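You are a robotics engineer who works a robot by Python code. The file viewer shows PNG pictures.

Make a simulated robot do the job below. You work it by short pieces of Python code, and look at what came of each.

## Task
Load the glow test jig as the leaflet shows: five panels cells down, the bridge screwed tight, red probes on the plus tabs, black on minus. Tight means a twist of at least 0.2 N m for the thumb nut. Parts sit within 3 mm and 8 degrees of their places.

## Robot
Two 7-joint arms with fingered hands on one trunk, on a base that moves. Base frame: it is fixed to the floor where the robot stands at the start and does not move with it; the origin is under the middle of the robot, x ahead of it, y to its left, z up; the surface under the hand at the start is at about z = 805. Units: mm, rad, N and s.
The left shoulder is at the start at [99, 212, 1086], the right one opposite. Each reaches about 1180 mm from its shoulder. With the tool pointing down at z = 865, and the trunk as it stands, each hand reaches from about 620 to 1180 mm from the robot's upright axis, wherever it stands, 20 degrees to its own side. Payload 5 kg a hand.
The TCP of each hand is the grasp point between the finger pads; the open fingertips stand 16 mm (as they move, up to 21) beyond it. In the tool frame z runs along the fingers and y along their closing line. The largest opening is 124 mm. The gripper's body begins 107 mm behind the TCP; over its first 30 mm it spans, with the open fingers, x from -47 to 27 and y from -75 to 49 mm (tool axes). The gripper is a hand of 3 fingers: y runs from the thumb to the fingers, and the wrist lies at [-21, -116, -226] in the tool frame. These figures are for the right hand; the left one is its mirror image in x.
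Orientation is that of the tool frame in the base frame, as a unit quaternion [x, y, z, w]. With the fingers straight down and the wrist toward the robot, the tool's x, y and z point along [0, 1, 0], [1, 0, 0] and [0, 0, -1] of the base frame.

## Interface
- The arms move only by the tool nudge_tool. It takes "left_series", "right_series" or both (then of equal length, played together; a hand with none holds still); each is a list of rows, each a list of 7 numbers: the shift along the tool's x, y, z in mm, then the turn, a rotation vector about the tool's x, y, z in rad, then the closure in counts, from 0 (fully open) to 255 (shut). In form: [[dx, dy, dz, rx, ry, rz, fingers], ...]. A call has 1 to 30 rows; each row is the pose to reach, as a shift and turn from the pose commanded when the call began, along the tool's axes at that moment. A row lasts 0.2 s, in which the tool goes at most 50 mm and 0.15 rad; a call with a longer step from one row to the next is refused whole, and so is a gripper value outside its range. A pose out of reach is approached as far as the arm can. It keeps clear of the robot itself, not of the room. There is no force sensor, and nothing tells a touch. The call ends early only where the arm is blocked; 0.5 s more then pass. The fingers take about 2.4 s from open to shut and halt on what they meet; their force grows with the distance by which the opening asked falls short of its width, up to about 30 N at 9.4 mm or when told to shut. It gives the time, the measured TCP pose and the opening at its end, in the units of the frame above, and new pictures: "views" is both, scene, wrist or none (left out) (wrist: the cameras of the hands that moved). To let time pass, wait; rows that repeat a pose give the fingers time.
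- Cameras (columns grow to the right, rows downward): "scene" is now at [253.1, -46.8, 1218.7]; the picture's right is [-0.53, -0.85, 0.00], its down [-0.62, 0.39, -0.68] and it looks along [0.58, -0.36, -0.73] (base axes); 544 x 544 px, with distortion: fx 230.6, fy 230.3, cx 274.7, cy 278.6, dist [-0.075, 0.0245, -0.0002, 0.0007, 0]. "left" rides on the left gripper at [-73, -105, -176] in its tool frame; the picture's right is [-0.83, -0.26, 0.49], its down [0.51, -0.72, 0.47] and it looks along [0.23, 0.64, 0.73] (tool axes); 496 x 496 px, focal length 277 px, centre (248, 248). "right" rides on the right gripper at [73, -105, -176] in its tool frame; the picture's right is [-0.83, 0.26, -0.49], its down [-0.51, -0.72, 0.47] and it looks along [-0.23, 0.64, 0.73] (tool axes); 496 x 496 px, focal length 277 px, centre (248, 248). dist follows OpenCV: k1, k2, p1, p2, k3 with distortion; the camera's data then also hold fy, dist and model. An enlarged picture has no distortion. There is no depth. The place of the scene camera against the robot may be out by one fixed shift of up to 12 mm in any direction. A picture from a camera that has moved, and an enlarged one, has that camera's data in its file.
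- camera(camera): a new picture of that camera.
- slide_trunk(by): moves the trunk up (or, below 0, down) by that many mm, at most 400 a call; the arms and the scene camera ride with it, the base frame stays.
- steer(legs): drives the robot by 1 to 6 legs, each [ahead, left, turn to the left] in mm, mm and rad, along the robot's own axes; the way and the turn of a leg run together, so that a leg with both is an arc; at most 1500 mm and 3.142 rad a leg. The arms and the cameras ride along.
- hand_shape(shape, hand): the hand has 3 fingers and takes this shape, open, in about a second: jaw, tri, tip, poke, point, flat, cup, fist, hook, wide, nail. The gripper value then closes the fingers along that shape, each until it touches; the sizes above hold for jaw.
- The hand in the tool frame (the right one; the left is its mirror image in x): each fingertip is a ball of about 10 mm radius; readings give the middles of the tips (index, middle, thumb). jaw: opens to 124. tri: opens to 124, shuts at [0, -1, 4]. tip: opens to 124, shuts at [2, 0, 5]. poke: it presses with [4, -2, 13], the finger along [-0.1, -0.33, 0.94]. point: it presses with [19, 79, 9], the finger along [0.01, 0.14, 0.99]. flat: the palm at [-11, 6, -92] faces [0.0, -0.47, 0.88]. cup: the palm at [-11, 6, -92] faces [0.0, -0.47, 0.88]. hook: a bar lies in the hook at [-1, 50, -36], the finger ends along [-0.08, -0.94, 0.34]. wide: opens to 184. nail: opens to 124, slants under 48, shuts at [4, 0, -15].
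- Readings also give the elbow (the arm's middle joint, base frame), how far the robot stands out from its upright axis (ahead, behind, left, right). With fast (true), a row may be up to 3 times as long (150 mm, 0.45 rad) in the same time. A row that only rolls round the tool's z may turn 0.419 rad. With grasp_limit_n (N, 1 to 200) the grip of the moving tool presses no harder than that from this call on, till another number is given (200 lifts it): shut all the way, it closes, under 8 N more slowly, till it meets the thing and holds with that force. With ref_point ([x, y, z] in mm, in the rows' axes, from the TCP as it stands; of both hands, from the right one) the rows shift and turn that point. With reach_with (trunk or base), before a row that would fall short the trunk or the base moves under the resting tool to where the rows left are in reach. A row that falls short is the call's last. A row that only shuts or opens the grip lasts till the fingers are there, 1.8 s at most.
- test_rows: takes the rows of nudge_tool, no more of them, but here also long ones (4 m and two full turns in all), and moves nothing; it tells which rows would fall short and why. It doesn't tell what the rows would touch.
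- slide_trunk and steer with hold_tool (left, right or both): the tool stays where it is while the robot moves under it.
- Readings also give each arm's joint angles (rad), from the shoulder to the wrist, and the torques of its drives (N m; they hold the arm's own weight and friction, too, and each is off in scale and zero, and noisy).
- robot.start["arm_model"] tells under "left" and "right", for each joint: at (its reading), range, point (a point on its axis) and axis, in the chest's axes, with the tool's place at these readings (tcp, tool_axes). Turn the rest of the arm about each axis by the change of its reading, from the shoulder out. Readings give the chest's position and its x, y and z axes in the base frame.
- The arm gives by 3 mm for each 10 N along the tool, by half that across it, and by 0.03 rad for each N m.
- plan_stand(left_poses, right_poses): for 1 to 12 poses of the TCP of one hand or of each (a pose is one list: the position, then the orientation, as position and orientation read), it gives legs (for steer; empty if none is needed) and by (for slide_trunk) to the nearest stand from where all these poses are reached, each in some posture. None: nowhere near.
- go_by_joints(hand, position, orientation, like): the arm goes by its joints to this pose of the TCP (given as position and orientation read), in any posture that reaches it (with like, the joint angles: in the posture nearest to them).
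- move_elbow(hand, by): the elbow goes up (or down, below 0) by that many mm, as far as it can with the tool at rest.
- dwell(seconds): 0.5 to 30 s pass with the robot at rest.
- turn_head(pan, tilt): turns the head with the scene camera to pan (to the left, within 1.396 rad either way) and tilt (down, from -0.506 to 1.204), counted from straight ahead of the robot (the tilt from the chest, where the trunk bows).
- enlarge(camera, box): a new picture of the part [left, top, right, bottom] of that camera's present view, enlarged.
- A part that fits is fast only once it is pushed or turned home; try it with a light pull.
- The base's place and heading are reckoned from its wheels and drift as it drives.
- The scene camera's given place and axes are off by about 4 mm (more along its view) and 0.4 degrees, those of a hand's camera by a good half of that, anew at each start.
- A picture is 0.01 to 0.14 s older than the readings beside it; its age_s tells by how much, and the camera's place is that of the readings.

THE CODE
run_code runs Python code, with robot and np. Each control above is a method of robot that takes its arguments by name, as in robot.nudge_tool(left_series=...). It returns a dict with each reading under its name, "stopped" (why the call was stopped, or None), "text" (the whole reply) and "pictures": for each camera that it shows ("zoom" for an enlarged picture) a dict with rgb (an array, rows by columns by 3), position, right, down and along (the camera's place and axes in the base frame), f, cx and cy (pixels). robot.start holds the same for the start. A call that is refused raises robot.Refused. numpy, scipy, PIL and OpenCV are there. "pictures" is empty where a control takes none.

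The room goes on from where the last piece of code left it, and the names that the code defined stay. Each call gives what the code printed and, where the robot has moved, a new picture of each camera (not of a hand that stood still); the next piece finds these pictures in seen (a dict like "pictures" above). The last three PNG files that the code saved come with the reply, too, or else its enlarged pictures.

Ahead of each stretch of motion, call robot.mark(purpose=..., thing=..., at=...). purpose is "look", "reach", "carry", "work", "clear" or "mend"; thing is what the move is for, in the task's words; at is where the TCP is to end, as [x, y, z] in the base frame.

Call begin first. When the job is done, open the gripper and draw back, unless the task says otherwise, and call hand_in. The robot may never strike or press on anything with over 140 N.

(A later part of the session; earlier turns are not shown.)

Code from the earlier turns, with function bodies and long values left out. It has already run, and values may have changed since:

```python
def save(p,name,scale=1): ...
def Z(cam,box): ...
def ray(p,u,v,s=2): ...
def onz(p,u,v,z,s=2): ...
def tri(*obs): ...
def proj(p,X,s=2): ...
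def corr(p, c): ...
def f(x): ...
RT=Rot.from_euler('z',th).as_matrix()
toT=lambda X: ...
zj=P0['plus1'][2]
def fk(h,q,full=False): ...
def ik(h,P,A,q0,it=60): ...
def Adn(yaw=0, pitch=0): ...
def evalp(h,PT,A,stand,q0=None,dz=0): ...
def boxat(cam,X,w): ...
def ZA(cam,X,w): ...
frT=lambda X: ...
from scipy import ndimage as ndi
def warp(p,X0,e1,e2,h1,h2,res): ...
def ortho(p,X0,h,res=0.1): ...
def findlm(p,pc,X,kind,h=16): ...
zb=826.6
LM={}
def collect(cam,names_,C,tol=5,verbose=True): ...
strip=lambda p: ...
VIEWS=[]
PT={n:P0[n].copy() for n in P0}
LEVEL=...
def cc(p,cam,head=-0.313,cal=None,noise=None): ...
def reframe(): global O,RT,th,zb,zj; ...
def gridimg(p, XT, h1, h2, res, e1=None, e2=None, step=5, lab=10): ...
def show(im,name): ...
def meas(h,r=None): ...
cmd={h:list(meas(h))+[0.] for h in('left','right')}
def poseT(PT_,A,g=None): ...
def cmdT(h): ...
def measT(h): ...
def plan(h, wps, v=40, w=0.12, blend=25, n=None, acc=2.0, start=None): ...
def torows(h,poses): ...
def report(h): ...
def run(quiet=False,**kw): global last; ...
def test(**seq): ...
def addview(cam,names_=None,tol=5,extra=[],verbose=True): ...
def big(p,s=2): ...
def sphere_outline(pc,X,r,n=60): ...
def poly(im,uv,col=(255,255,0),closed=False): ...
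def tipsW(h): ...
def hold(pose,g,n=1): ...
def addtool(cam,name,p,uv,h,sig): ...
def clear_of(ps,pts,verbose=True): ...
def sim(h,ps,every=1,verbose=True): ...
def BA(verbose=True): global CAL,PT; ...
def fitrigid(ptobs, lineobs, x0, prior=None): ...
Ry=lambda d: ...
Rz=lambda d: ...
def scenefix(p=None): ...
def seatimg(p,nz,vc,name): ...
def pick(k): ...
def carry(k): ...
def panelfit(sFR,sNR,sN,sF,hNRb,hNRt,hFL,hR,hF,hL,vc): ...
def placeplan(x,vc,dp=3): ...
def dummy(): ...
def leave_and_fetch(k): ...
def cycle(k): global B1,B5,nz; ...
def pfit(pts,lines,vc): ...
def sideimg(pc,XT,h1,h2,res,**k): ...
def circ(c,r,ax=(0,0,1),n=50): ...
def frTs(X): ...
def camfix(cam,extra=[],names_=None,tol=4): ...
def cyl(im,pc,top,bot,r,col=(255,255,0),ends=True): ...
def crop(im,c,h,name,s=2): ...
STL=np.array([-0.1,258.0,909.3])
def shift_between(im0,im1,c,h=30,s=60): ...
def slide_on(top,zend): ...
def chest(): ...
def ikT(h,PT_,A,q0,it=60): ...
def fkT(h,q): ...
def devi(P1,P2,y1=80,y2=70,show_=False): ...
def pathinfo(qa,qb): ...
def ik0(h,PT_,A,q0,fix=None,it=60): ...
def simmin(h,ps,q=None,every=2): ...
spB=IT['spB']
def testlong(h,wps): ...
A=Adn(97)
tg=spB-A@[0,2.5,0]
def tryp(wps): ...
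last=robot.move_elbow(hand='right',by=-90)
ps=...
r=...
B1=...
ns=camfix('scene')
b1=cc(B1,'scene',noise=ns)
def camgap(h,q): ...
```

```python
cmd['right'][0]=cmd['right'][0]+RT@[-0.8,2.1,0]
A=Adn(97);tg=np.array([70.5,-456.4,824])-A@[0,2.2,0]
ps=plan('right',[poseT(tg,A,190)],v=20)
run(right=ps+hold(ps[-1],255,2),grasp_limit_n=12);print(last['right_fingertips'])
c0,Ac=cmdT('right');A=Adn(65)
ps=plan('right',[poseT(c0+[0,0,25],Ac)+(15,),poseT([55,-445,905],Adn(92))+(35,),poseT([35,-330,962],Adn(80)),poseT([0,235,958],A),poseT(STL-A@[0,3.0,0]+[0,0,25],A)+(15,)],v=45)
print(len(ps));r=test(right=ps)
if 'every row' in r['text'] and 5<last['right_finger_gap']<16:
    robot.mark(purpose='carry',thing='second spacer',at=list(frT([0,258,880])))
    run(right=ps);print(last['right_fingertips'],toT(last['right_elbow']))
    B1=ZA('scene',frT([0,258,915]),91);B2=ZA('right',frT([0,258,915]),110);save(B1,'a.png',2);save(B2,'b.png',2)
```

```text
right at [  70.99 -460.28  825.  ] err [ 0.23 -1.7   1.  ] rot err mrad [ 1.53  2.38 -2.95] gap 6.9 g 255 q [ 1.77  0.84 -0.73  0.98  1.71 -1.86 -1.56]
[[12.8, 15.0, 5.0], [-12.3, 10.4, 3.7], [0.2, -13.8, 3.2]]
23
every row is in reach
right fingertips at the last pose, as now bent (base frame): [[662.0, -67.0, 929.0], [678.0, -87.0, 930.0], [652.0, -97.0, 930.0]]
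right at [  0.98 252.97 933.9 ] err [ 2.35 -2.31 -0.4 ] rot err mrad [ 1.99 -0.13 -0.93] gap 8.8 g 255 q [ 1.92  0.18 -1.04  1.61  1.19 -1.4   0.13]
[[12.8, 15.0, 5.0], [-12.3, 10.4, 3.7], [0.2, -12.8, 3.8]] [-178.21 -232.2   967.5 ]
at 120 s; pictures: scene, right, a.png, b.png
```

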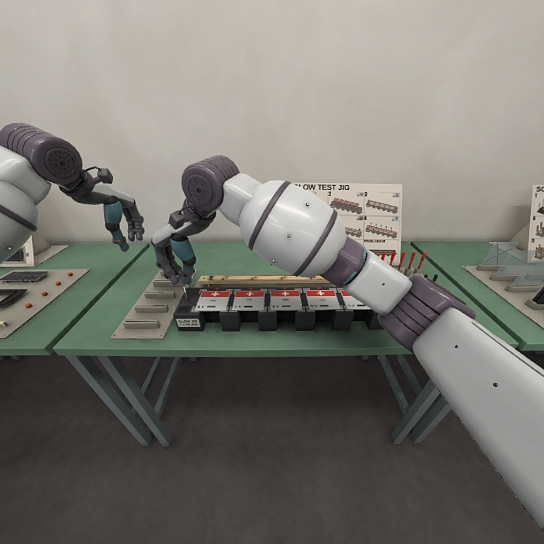

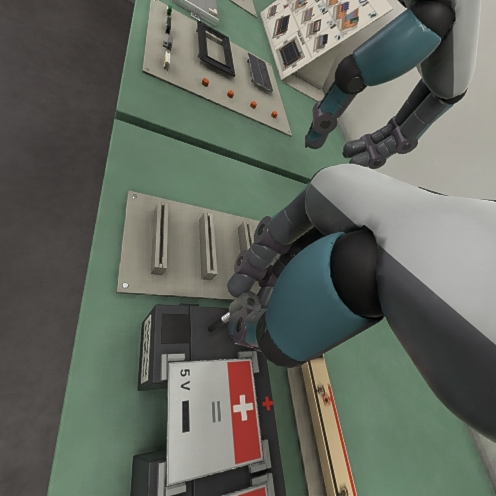

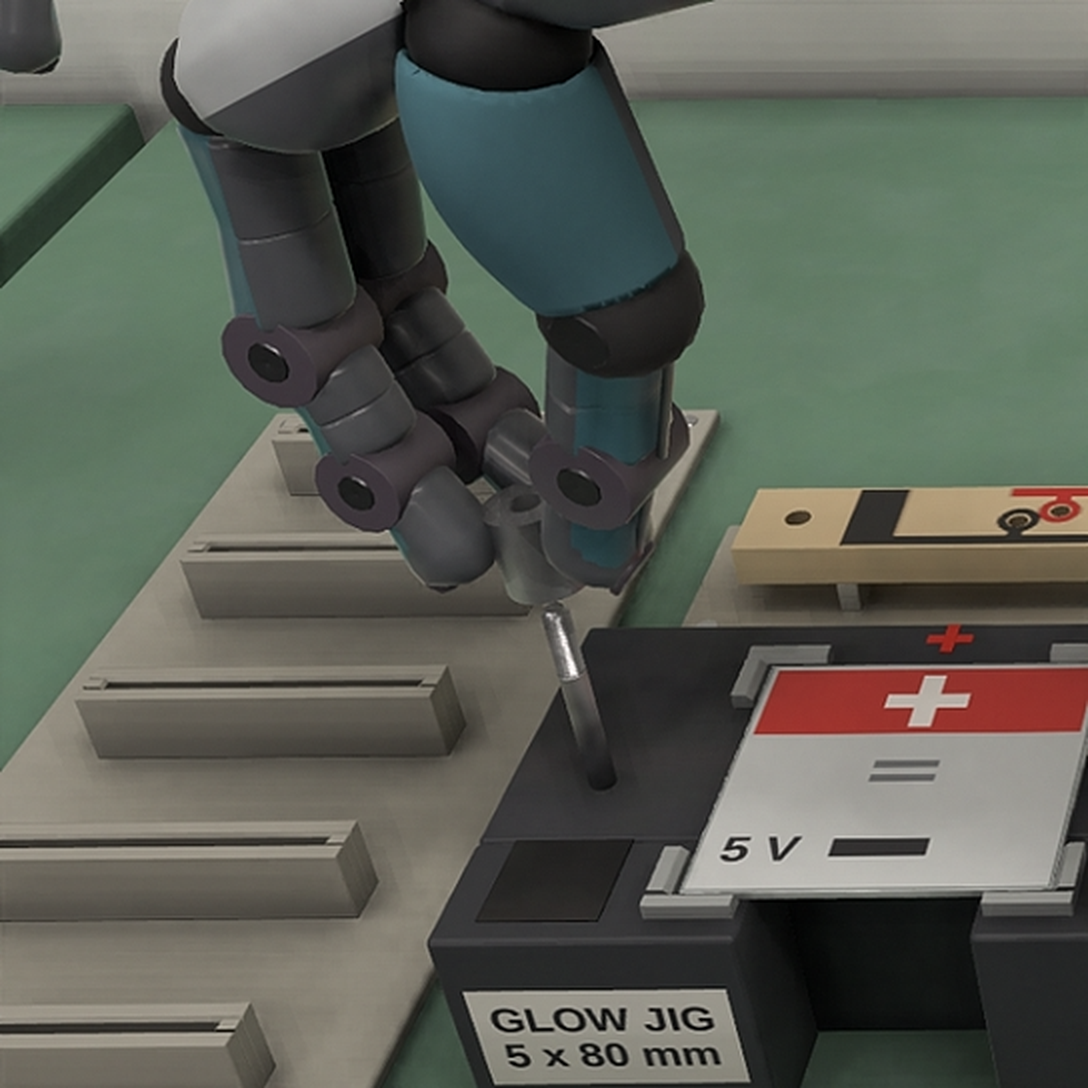

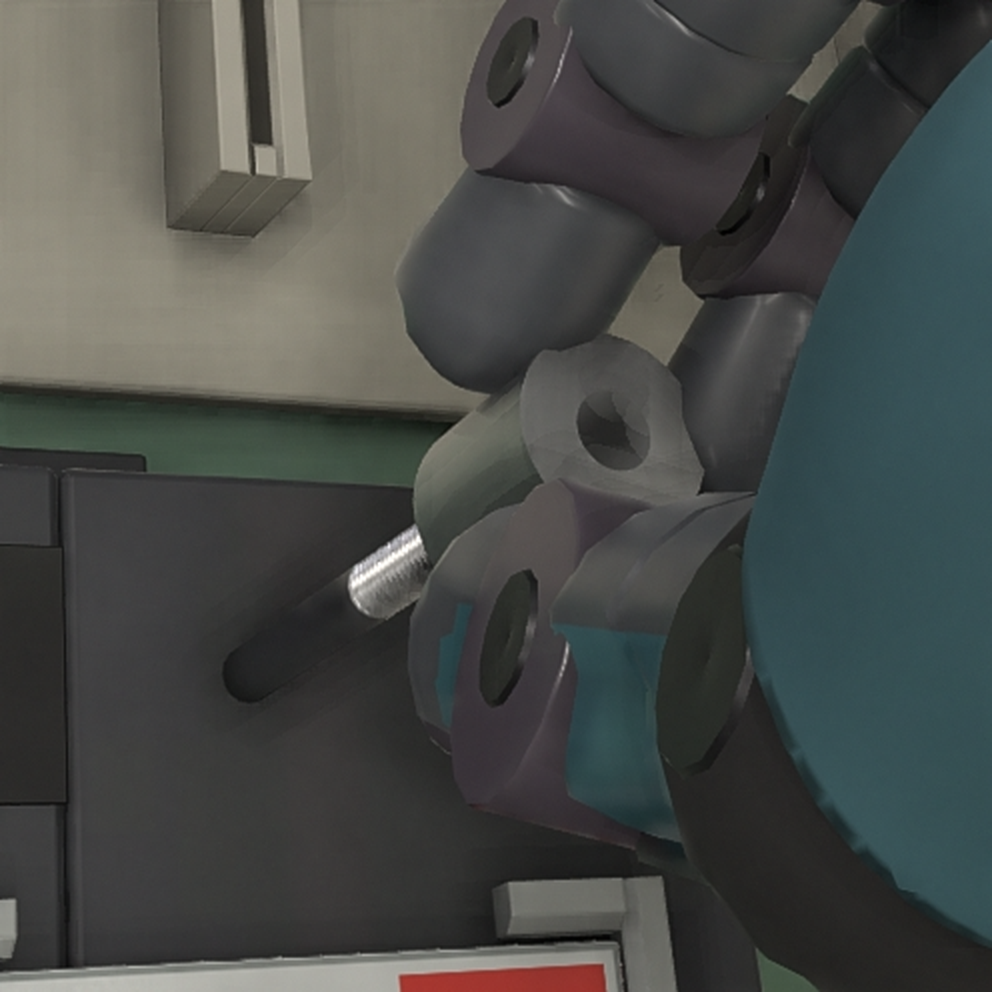

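```python
ns=camfix('scene');nr=camfix('right')
b1=cc(B1,'scene',noise=ns);b2=cc(B2,'right',noise=nr)
X,e=tri((b1,520,503),(b2,614,429));top=toT(X);print('spacer top',top,e)
print('stud base',toT(tri((b1,602,779),(b2,250,675))[0]),toT(onz(b2,250,675,zj)))
for pc,nm in((b1,'a.png'),(b2,'b.png')):
    im=big(pc);cyl(im,pc,top,top-[0,0,20],8.85);cyl(im,pc,STL-[0,0,1],STL-[0,0,50],2.9,(0,255,0));poly(im,proj(pc,frTs(circ(top,3.5))))
    crop(im,proj(pc,frT([0,258.5,908])),260,nm)
```

```text
scene 8 lm; nz [-0.11  0.13  0.12 -0.38 -0.3  -0.21] max res 0.4
right 1 lm; nz [ 0.88  0.09 -0.08 -0.2   0.78 -0.37] max res 1.8
spacer top [  0.94 259.33 934.34] [0.11 0.11]
stud base [ -0.83 257.89 860.28] [ -0.45 258.16 859.37]
a.png origin 292 346 scale 2
b.png origin 203 272 scale 2
at 120 s; pictures: a.png, b.png
```

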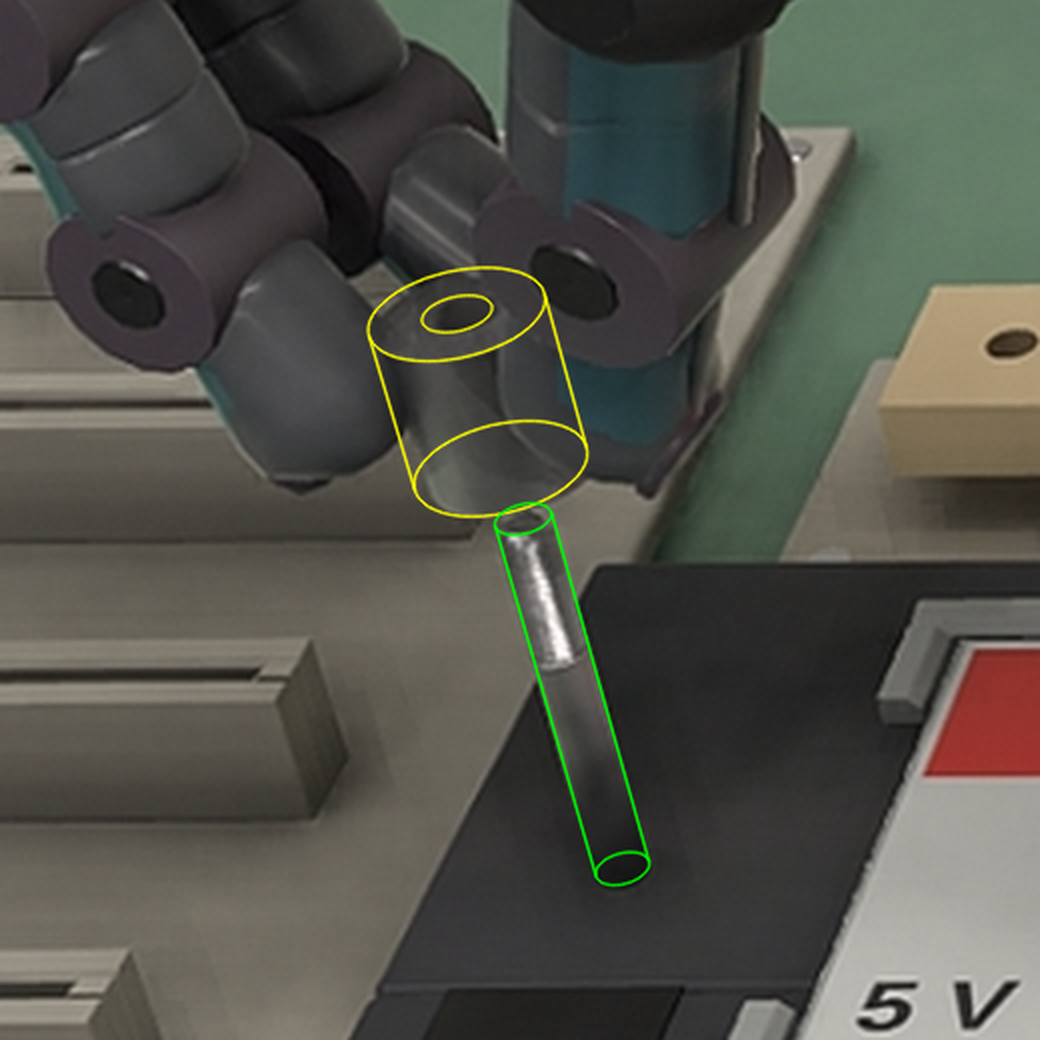

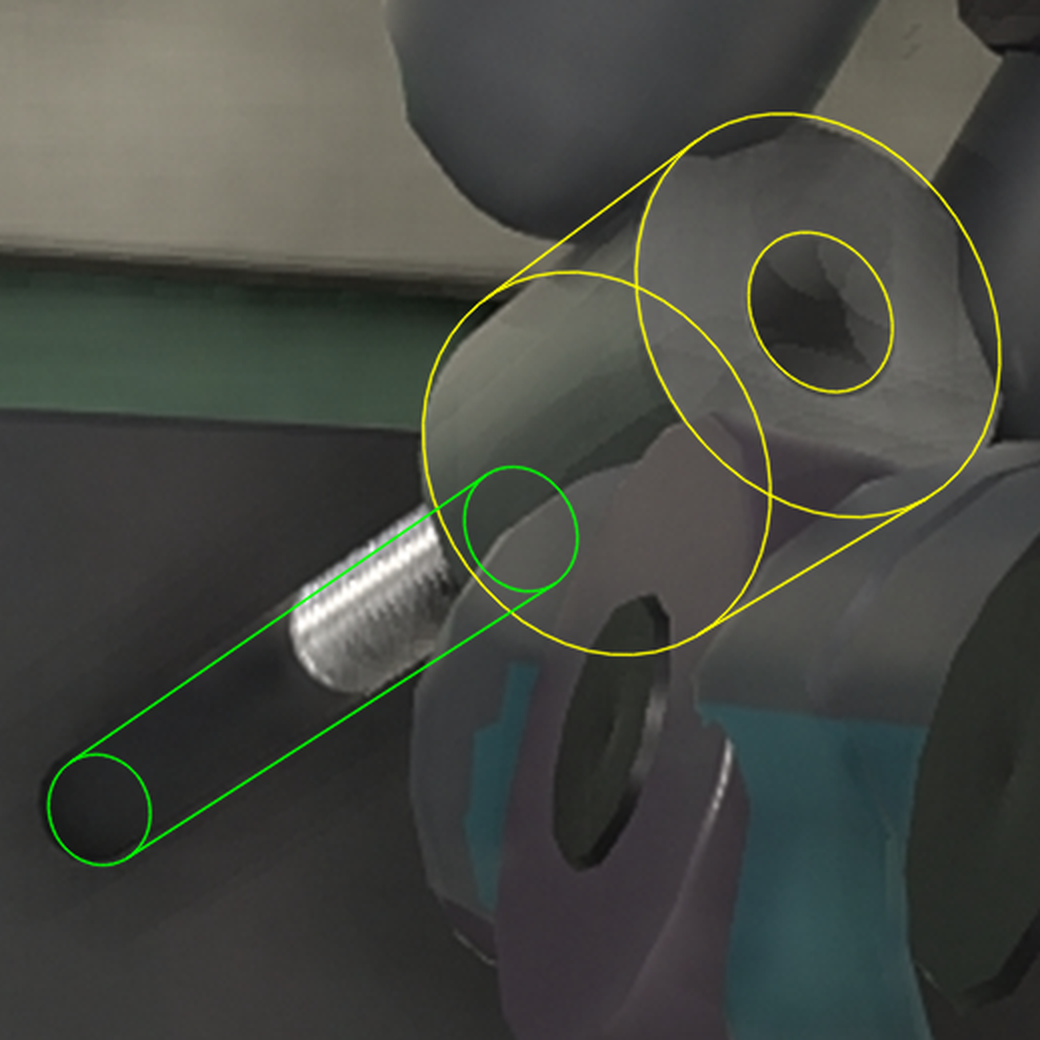

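```python
c0,Ac=cmdT('right');d=np.array([-0.3,258.15,0])-top;d[2]=-3.3
run(right=plan('right',[poseT(c0+d,Ac)],n=2));top=top+d
ok=slide_on(top,zj+20+1.0);print(toT(last['right_elbow']))
B1=ZA('scene',frT([0,258,885]),91);save(B1,'a.png',2)
```

```text
right at [ -2.39 251.38 930.9 ] err [ 0.21 -2.73 -0.1 ] rot err mrad [ 3.99 -0.26 -0.93] gap 8.8 g 255 q [ 1.92  0.18 -1.04  1.62  1.19 -1.4   0.14]
right at [ -2.45 251.88 923.  ] err [ 0.16 -2.22  0.  ] rot err mrad [ 3.99 -0.26 -0.93] gap 6.8 g 255 q [ 1.9   0.18 -1.04  1.62  1.18 -1.39  0.13]
shift px [-2  2] 0.92
right at [ -2.38 252.64 880.2 ] err [ 0.23 -1.46 -0.13] rot err mrad [ 3.99 -0.26 -0.93] gap 8.2 g 255 q [ 1.85  0.2  -1.07  1.63  1.14 -1.35  0.12]
shift px (array([ 20, -60]), 0.49)
[-186.03 -239.3   936.  ]
at 123 s; pictures: scene, right, b.png, a.png
```

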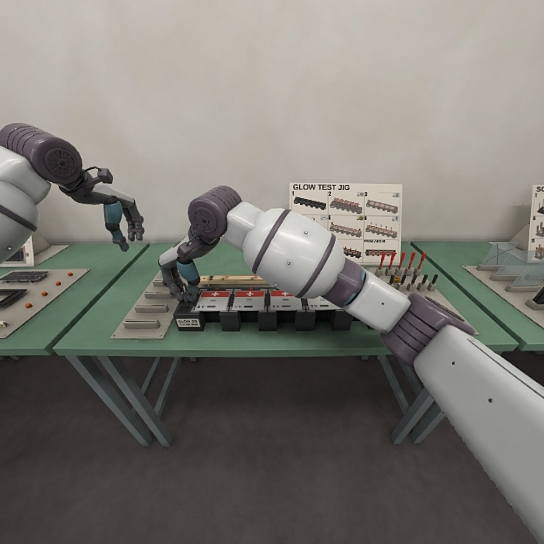

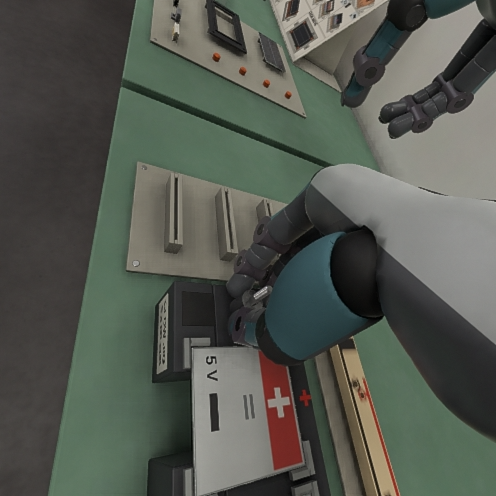

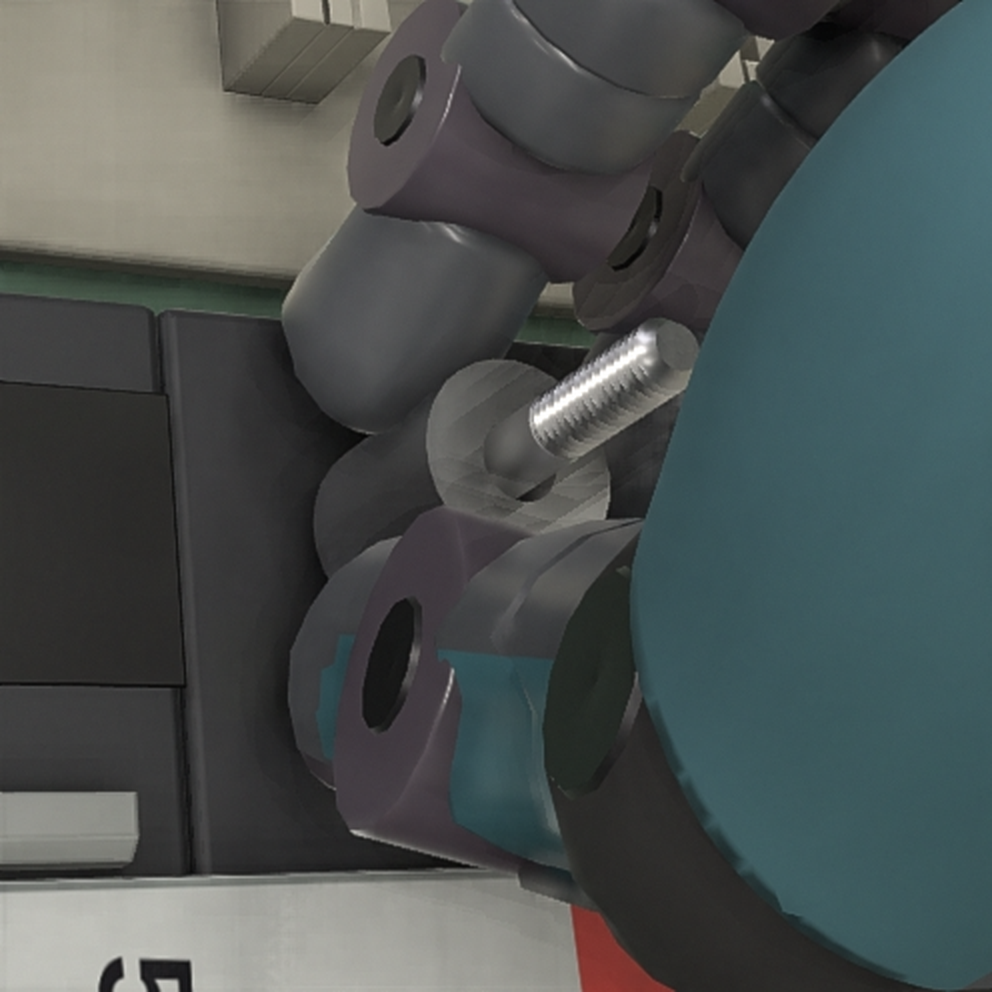

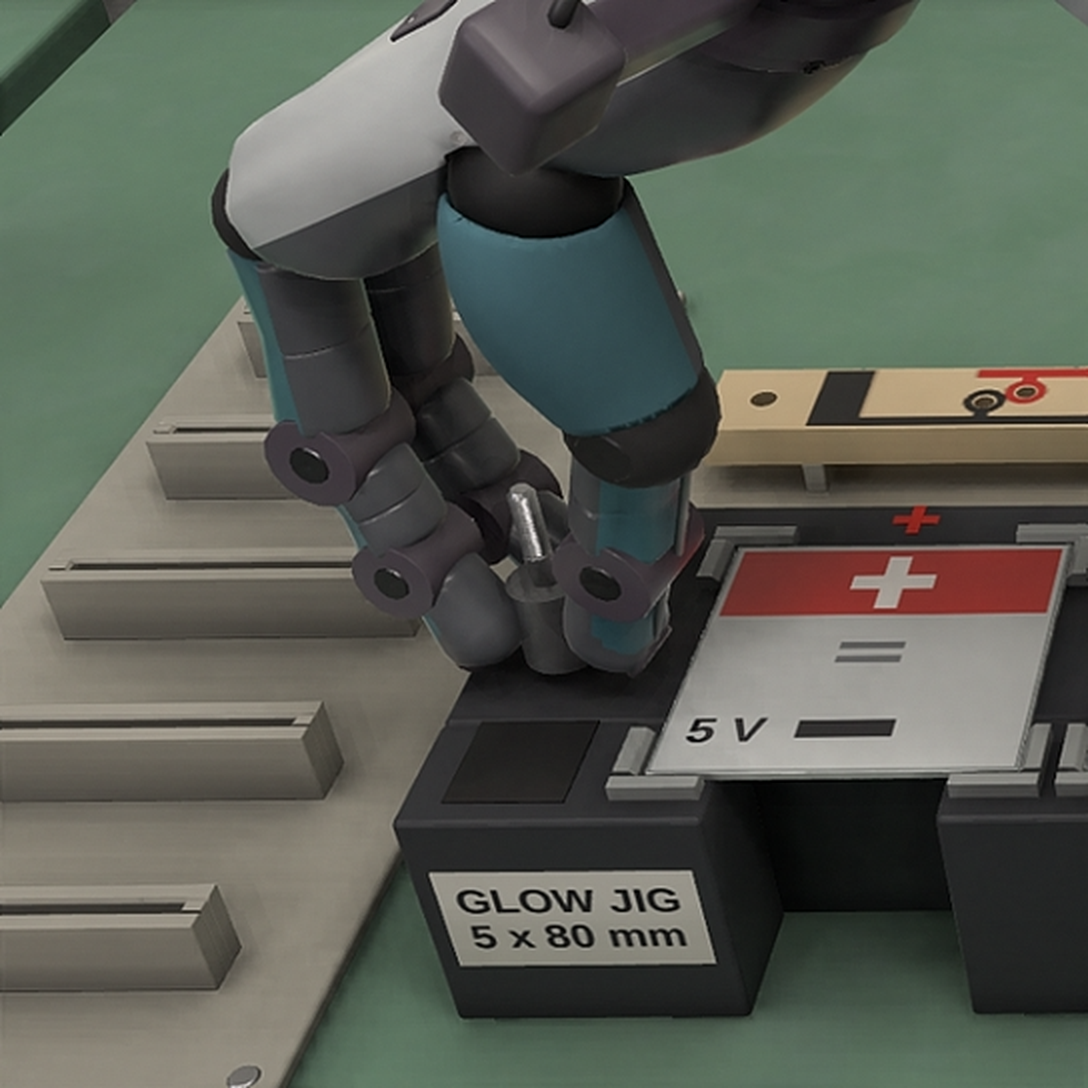

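```python
print({n:toT(PT[n]).round(2) for n in LM})
UB=(toT(PT['bhL'])[0]+toT(PT['bhR'])[0])/2;VG=150
c0,Ac=cmdT('right')
robot.mark(purpose='clear',thing='second spacer',at=list(frT([c0[0],c0[1],945])))
run(right=hold(cmd['right'],200,1),quiet=True)
pr=plan('right',[poseT([c0[0],c0[1],948],Ac,195)+(24,),poseT([70,60,960],Adn(35),175),poseT([UB-8,-VG+10,915],Adn(2),160),poseT([UB,-VG,865],Adn(0),160)+(22,)],v=42)
pl=plan('left',[poseT([UB-5,VG+20,930],Adn(0),160),poseT([UB,VG,865],Adn(0),160)+(22,)],v=42)
pl=[tuple(cmd['left'])]*(len(pr)-len(pl))+pl
print(len(pr),[np.linalg.norm(a[0]-b[0]).round() for a,b in zip(pl,pr)]);r=test(left=pl,right=pr)
if 'every row' in r['text']:
    robot.mark(purpose='reach',thing='bridge',at=list(frT([UB,-VG,824])))
    run(left=pl,right=pr);print(toT(last['right_elbow']),toT(last['left_elbow']))
```

```text
{'plus1': array([ 52.47, 190.  , 859.4 ]), 'b1': array([152.04, 195.5 , 826.11]), 'r1': array([156.7 , 184.45, 826.16]), 'plus2': array([ 52.57,  95.04, 859.37]), 'b2': array([151.18, 100.31, 826.6 ]), 'r2': array([156.74,  89.4 , 826.08]), 'plus3': array([ 52.46,  -0.02, 859.38]), 'b3': array([152.03,   5.48, 826.11]), 'r3': array([156.91,  -5.52, 826.08]), 'plus4': array([ 52.5 , -95.01, 859.33]), 'b4': array([152.07, -89.54, 826.11]), 'r4': array([ 156.81, -100.53,  826.14]), 'plus5': array([  52.51, -190.01,  859.37]), 'b5': array([ 152.54, -184.64,  826.1 ]), 'r5': array([ 156.93, -195.53,  826.12]), 'bhL': array([154.39, 257.89, 826.07]), 'bhR': array([ 154.5 , -258.02,  826.14]), 'sq': array([ -33.4 , -257.99,  859.41])}
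18 [np.float64(229.0), np.float64(223.0), np.float64(216.0), np.float64(218.0), np.float64(237.0), np.float64(266.0), np.float64(289.0), np.float64(296.0), np.float64(293.0), np.float64(290.0), np.float64(287.0), np.float64(284.0), np.float64(283.0), np.float64(291.0), np.float64(301.0), np.float64(302.0), np.float64(301.0), np.float64(300.0)]
every row is in reach
left fingertips at the last pose, as now bent (base frame): [[804.0, -251.0, 860.0], [812.0, -228.0, 860.0], [747.0, -224.0, 862.0]]
right fingertips at the last pose, as now bent (base frame): [[713.0, -516.0, 860.0], [705.0, -539.0, 861.0], [664.0, -513.0, 862.0]]
left at [154.1 150.4 865.3] err [-0.35  0.4   0.3 ] rot err mrad [ 3.23 -2.36 -3.58] gap 45.7 g 160 q [ 1.8   0.56 -0.96  1.64  0.73 -1.53  0.82]
right at [ 156.14 -153.12  865.4 ] err [ 1.69 -3.12  0.4 ] rot err mrad [ 4.41 -0.75 -1.96] gap 45.3 g 160 q [ 1.8   0.67 -0.95  1.64  0.81 -1.46  0.76]
[-271.42 -453.48  944.5 ] [-244.73  477.65  935.1 ]
at 129 s; pictures: scene, right, left
```

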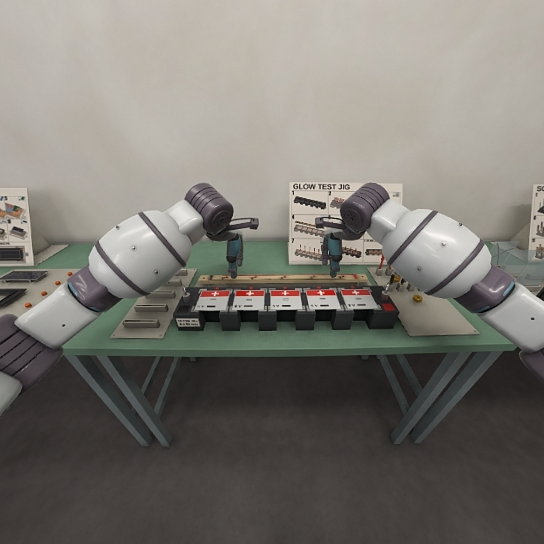

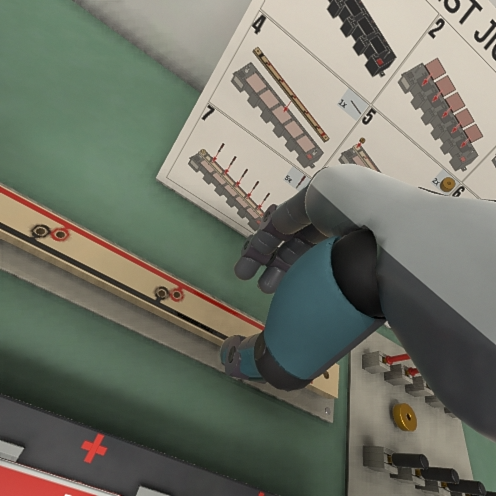

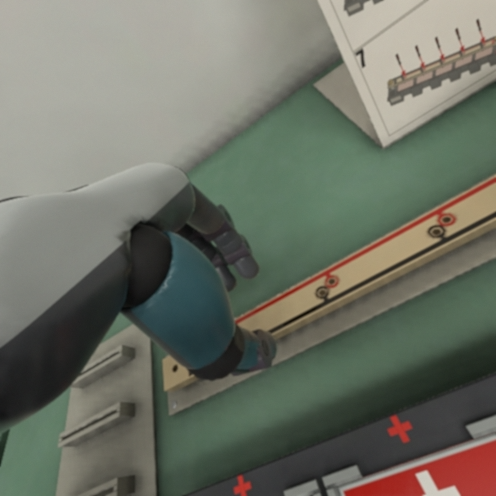

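```python
addview('left');addview('right');addview('scene',verbose=False);BA();reframe()
print(VIEWS[-3]['nz']*[1,1,1,1e3,1e3,1e3],VIEWS[-2]['nz']*[1,1,1,1e3,1e3,1e3]);print(measT('left')[0],measT('right')[0],cmdT('left')[0],cmdT('right')[0])
B2=ZA('right',frT([154,-90,820]),110);b2=cc(B2,'right',noise=VIEWS[-2]['nz'])
show(gridimg(b2,[154,-90,zb],25,25,0.05,step=5,lab=5),'a.png')
show(gridimg(b2,[141.4,-90,815],25,20,0.05,e1=[0,-1,0],e2=[0,0,-1],step=5,lab=5),'b.png')
print({n:toT(PT[n]).round(2) for n in ['bhL','bhR','b2','r2','b3','r3','b4','r4']})
```

```text
left plus2 [0.29 0.   0.  ] 58.9
left b2 [ 1.02 -0.01  0.  ] 21.6
left r2 [ 0.54 -0.05  0.  ] 21.9
left bhL [ 0.55  0.01 -0.  ] 39.4
right plus4 [-1.15 -0.05 -0.  ] 57.0
chi2 104.4 worst (np.float64(3.0), 'fv', 1, 30)
scene [ 3.67  0.84 -2.24  3.02  2.01  6.11] sd [1.53 1.96 2.14 1.26 1.04 0.74]
left [-2.06  2.87  0.31  1.05 -0.17  1.14] sd [0.66 0.56 0.5  1.09 1.15 0.93]
right [-1.67 -1.09  6.04  0.1   1.27  2.9 ] sd [0.53 0.6  0.67 1.18 1.09 1.13]
shift [-1.61 -0.02  7.62] sd plus3 [0.44 0.54 0.52]
theta -17.607 O [ 585.24 -328.5     0.  ] zj 859.36 zb 826.03 pitch 94.97
[ 0.09  0.26 -0.12 -0.61 -0.08 -0.05] [ 0.07 -0.34  0.29  0.41  0.17  0.1 ]
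[154.26 150.19 865.3 ] [ 156.26 -153.32  865.4 ] [154.61 149.8  865.  ] [ 154.57 -150.2   865.  ]
{'bhL': array([154.41, 257.84, 826.03]), 'bhR': array([ 154.44, -257.89,  826.12]), 'b2': array([151.97, 100.38, 826.08]), 'r2': array([156.79,  89.39, 826.03]), 'b3': array([152.01,   5.48, 826.08]), 'r3': array([156.87,  -5.51, 826.05]), 'b4': array([152.04, -89.5 , 826.08]), 'r4': array([ 156.76, -100.47,  826.12])}
at 129 s; pictures: a.png, b.png
```

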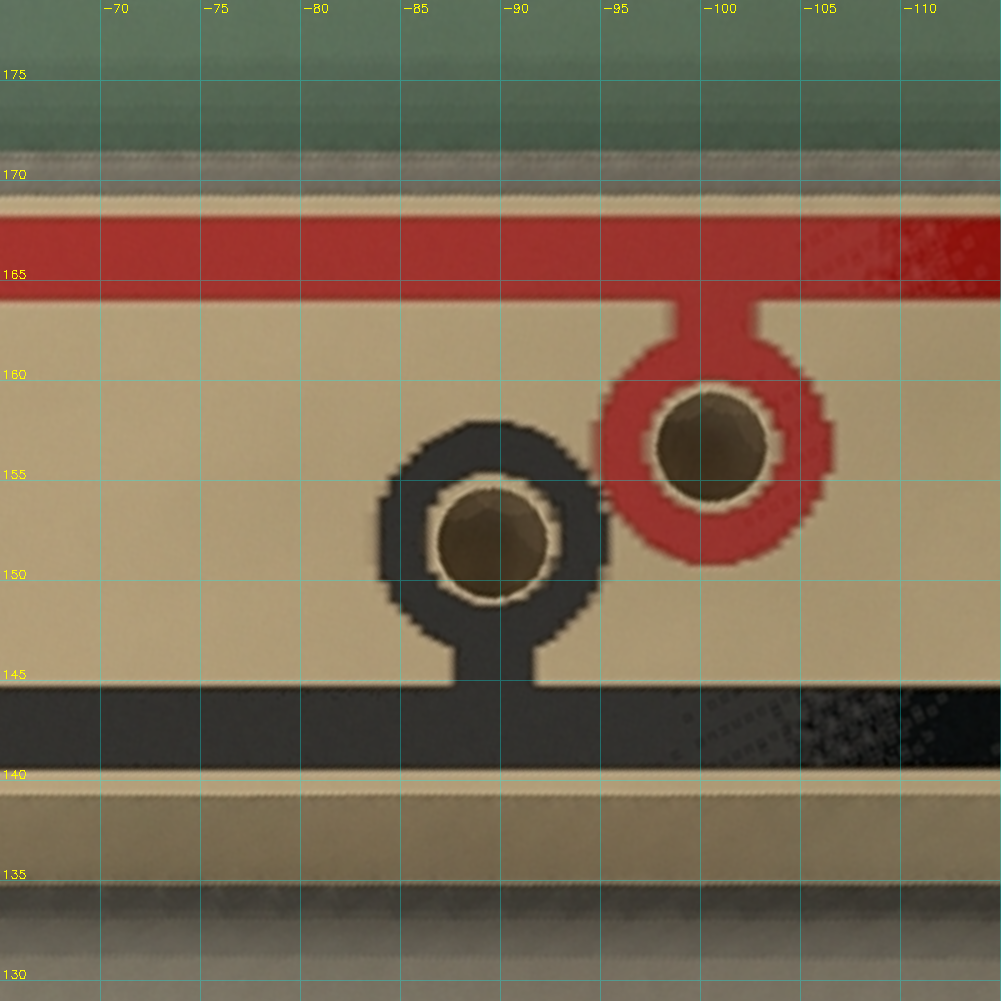

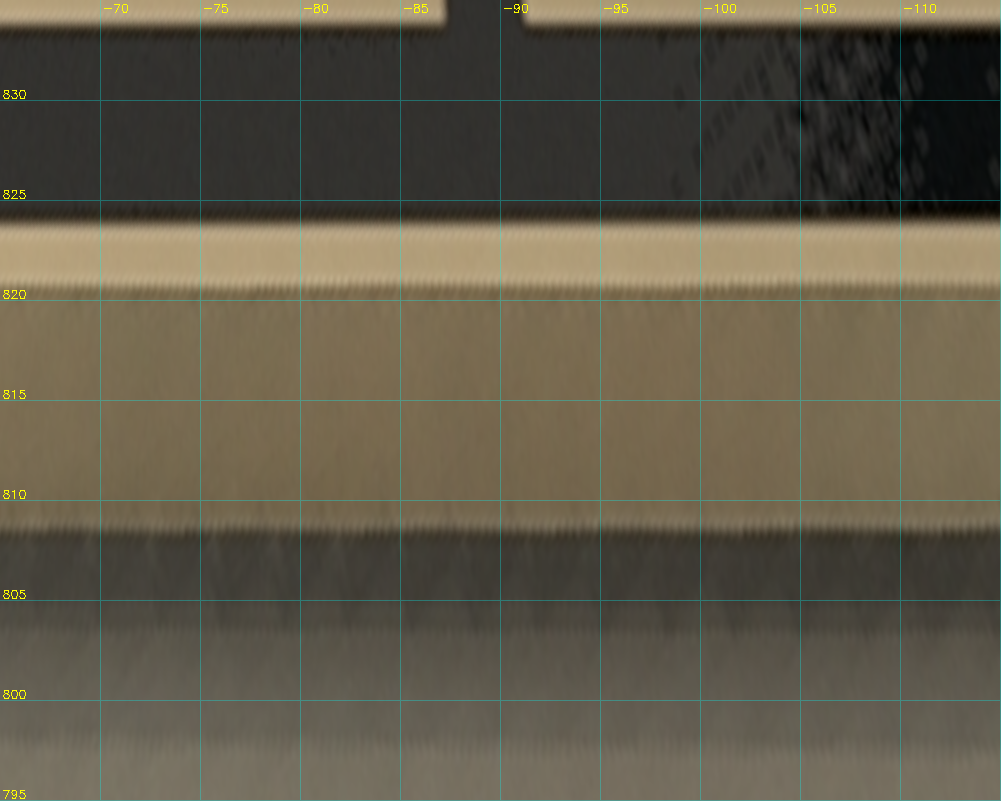

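```python
cmd['right'][0]=cmd['right'][0]+RT@[1.2,-2.5,0]
def both(pl,pr,**k): return run(left=pl,right=pr,**k)
def plan2(wl,wr,**k):
    n=max(len(plan('left',wl,**k)),len(plan('right',wr,**k)))
    return plan('left',wl,n=n,**k),plan('right',wr,n=n,**k)
pl,pr=plan2([poseT([155.4,VG,824],Adn(),165)],[poseT([155.0,-VG-2.5,824],Adn(),165)],v=18)
both(pl+hold(pl[-1],255,2),pr+hold(pr[-1],255,2),grasp_limit_n=18);print(last['left_fingertips'],last['right_fingertips'])
B1=ZA('scene',frT([154,190,830]),91);save(B1,'a.png',2);B2=ZA('scene',frT([154,-190,830]),91);save(B2,'b.png',2)
```

```text
left at [154.73 148.04 823.2 ] err [-0.67 -1.96 -0.8 ] rot err mrad [ 3.23 -2.36 -3.71] gap 25.8 g 255 q [ 1.75  0.57 -0.99  1.64  0.7  -1.47  0.83]
right at [ 155.2 -150.3  823.6] err [ 0.2  2.2 -0.4] rot err mrad [ 4.41 -0.75 -2.09] gap 24.8 g 255 q [ 1.75  0.68 -0.98  1.65  0.78 -1.41  0.77]
[[-9.1, 20.4, 5.2], [16.3, 21.0, 4.0], [0.2, -24.0, 3.5]] [[11.8, 20.7, 5.4], [-13.0, 21.3, 4.4], [0.4, -23.8, 2.5]]
at 132 s; pictures: scene, right, left, a.png, b.png
```

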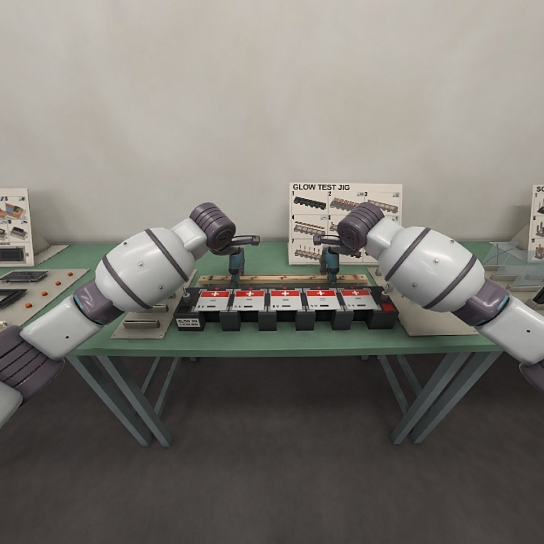

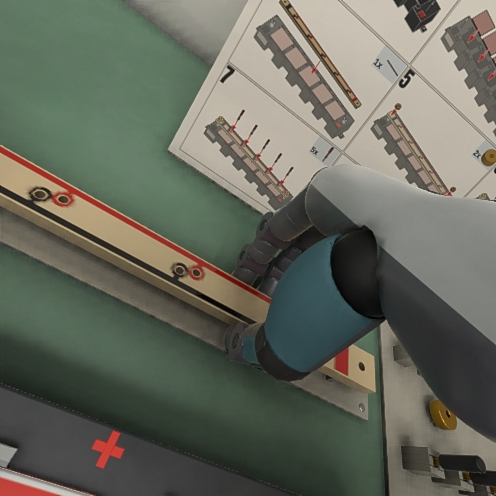

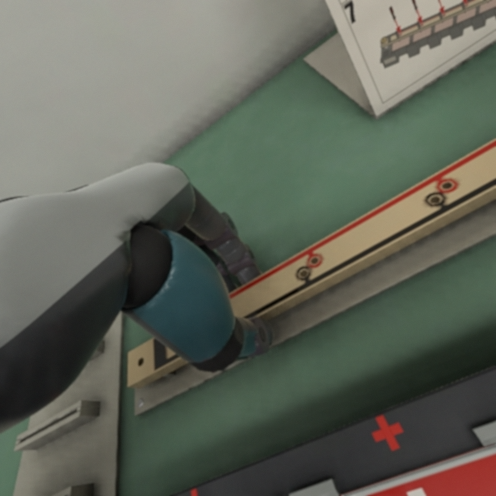

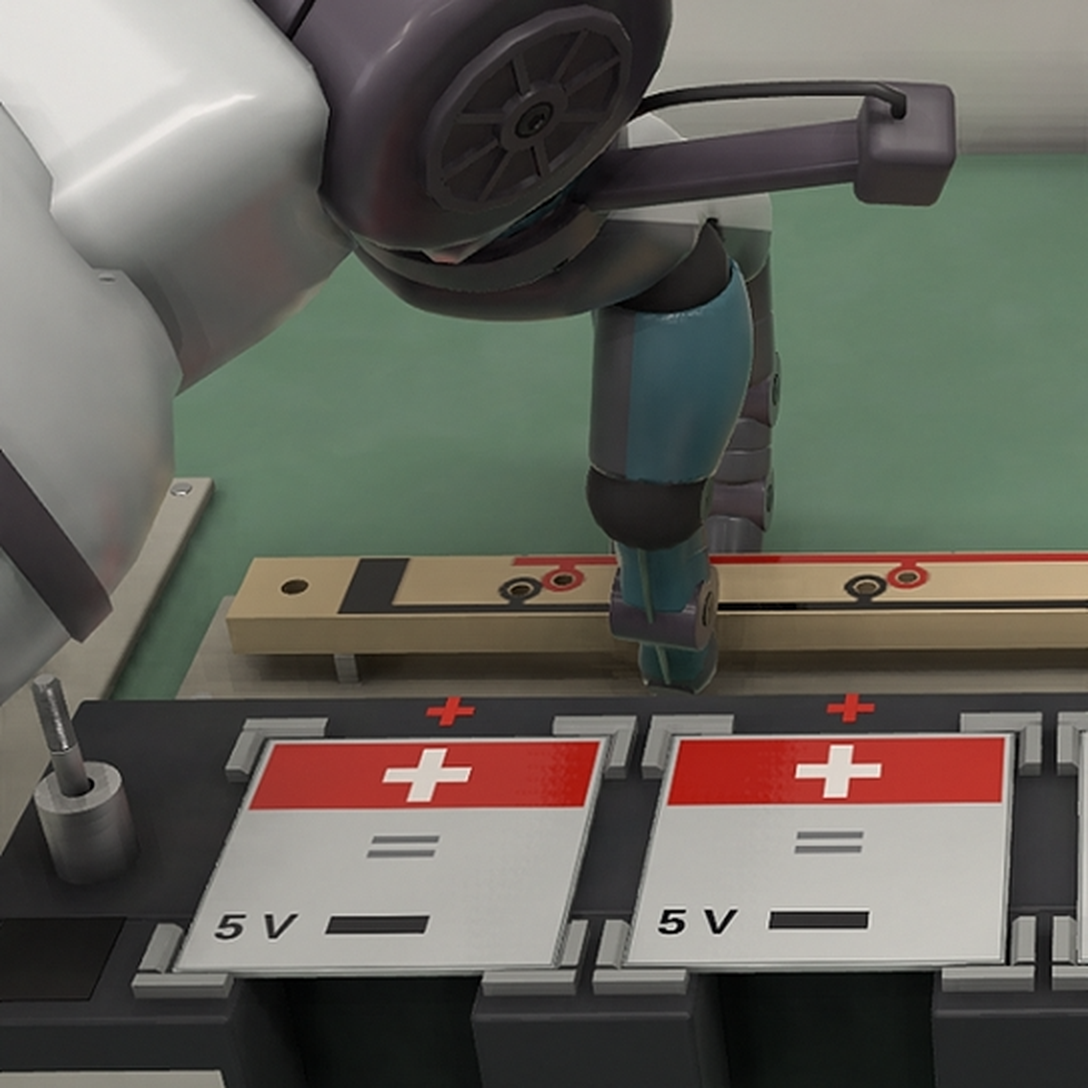

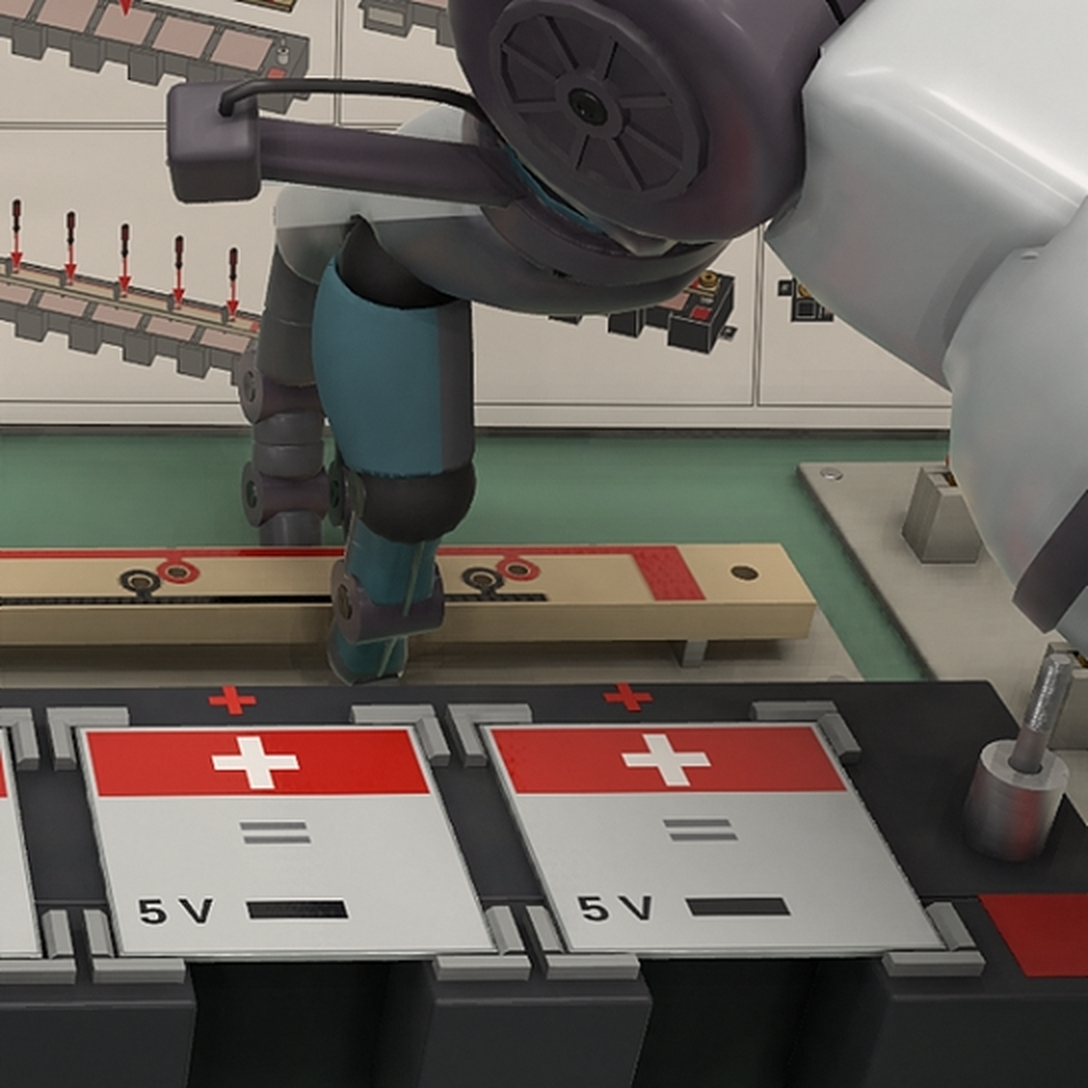

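```python
def findlm(p,pc,X,kind,h=16):
    im,G,ok=ortho(pc,X,h+(8 if kind=='bar' else 0));f=im.astype(float);r,g,b=f[...,0],f[...,1],f[...,2]
    if kind in('plus','sq'):
        s=r-(g+b)/2;s=s-np.median(s) if kind=='plus' else s
        if s.max()<40: return None
        c=s.shape[0]//2
        m=s>0.5*np.percentile(s[c-60:c+60,c-60:c+60],95)
        lo,hi=(53,68) if kind=='plus' else (660,710)
    elif kind=='bar':
        s=ndi.gaussian_filter(g,1.0);c=s.shape[0]//2;w=s[c-80:c+80,c-140:c+140]
        m=s<(np.percentile(w,85)+np.percentile(w,8))/2;lo,hi=(105,128)
    else:
        s=ndi.gaussian_filter(r,1.0);hi_=np.percentile(s,70)
        m=s<0.66*hi_;lo,hi=(30,45) if kind=='bh' else (17,28)
    lab,n=ndi.label(m);best=None
    for i,sl in enumerate(ndi.find_objects(lab),1):
        mm=lab==i;ar=mm.sum()*0.01
        if lo<ar<hi and ok[ndi.binary_dilation(mm,iterations=3)].all() and not(mm[0].any() or mm[-1].any() or mm[:,0].any() or mm[:,-1].any()):
            c=G[mm].mean(0);dd=np.linalg.norm(c-X);ev=np.linalg.eigvalsh(np.cov(G[mm][:,:2].T))
            if kind in('bh','h','plus') and ev[0]/ev[1]<0.7: continue
            if kind=='bar' and not 34<ev[1]<40: continue
            if best is None or dd<best[1]: best=(c,dd,ar)
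    if best is None: return None
    return proj(pc,best[0]),best[0],best[2]
BM={n:toT(PT[n])-[154.42,0,zb] for n in ['bhL','bhR']}
BM={'bhL':np.array([0,257.9,0]),'bhR':np.array([0,-257.9,0])}
for i in range(5): BM[f'b{i+1}']=np.array([-2.4,190+5.5-95*i,0]);BM[f'r{i+1}']=np.array([2.4,190-5.5-95*i,0])
for n in BM: LM.pop(n,None)
ns=camfix('scene')
for i in range(5):
    X=frT([-26.5,190-95*i,zj+2.5]);p=ZA('scene',X,91);r=findlm(p,cc(p,'scene',noise=ns),X,'bar');print(toT(r[1]),r[2]);PT[f'bar{i+1}']=r[1];LM[f'bar{i+1}']=(r[1].copy(),'bar')
LEVEL.append([f'bar{i+1}' for i in range(5)])
addview('scene',verbose=False)
cl,cr=cmdT('left')[0],cmdT('right')[0]
def wp(c): return [poseT(c+[0,0,15],Adn())+(10,),poseT(c+[-15,0,85],Adn())+(28,),poseT(c+[-70,0,116],Adn())+(30,),poseT(c+[-150,0,112],Adn())+(28,),poseT(c+[-154.4,0,100.5],Adn())+(10,)]
pl,pr=plan2(wp(cl),wp(cr));print(len(pl),[(toT(p[0])-cl).round()[[0,2]] for p in pl]);r=test(left=pl,right=pr)
if 'every row' in r['text']:
    robot.mark(purpose='carry',thing='bridge',at=list(frT([0,-150,890])))
    both(pl,pr);print(last['left_fingertips'],last['right_fingertips'])
dummy()
```

```text
scene 6 lm; nz [-0.1   0.06 -0.16 -0.31 -0.38  0.03] max res 0.3
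[-26.42 189.32 861.86] 118.88
[-26.3   95.48 861.86] 118.46000000000001
[-26.23   0.56 861.86] 118.84
[-26.37 -95.56 861.86] 118.46000000000001
[ -26.49 -190.35  861.86] 120.96000000000001
13 [array([-0.,  2.]), array([-0., 10.]), array([-3., 26.]), array([-7., 50.]), array([-15.,  74.]), array([-32.,  93.]), array([-55., 107.]), array([-81., 114.]), array([-107.,  114.]), array([-132.,  112.]), array([-148.,  108.]), array([-154.,  103.]), array([-154.,  100.])]
every row is in reach
left fingertips at the last pose, as now bent (base frame): [[648.0, -201.0, 920.0], [656.0, -178.0, 921.0], [608.0, -179.0, 922.0]]
right fingertips at the last pose, as now bent (base frame): [[563.0, -468.0, 919.0], [555.0, -492.0, 919.0], [516.0, -466.0, 921.0]]
left at [ -1.43 148.52 926.1 ] err [-2.43 -1.48  1.6 ] rot err mrad [ 2.05 -3.98 -3.71] gap 23.7 g 255 q [ 1.77  0.69 -0.89  2.07  0.83 -1.78  1.02]
right at [  -0.09 -150.58  924.1 ] err [-0.69  1.92 -0.4 ] rot err mrad [ 4.41 -0.75 -2.09] gap 23.7 g 255 q [ 1.77  0.84 -0.87  2.08  0.91 -1.67  0.95]
[[-8.3, 19.7, 4.4], [16.2, 21.1, 5.1], [0.1, -24.9, 3.4]] [[12.6, 19.5, 4.5], [-12.2, 20.4, 4.8], [0.4, -23.8, 2.5]]
at 135 s; pictures: scene, right, left, z.png
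```

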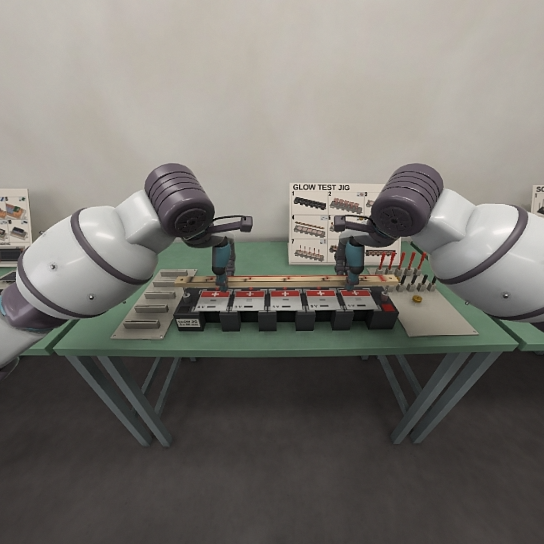

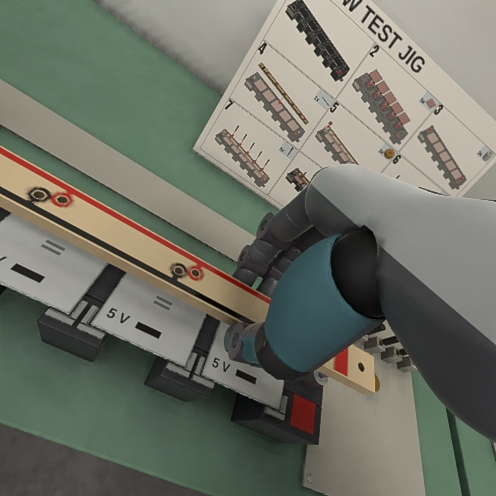

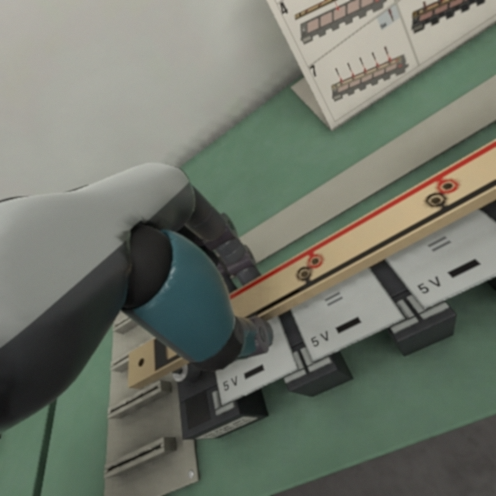

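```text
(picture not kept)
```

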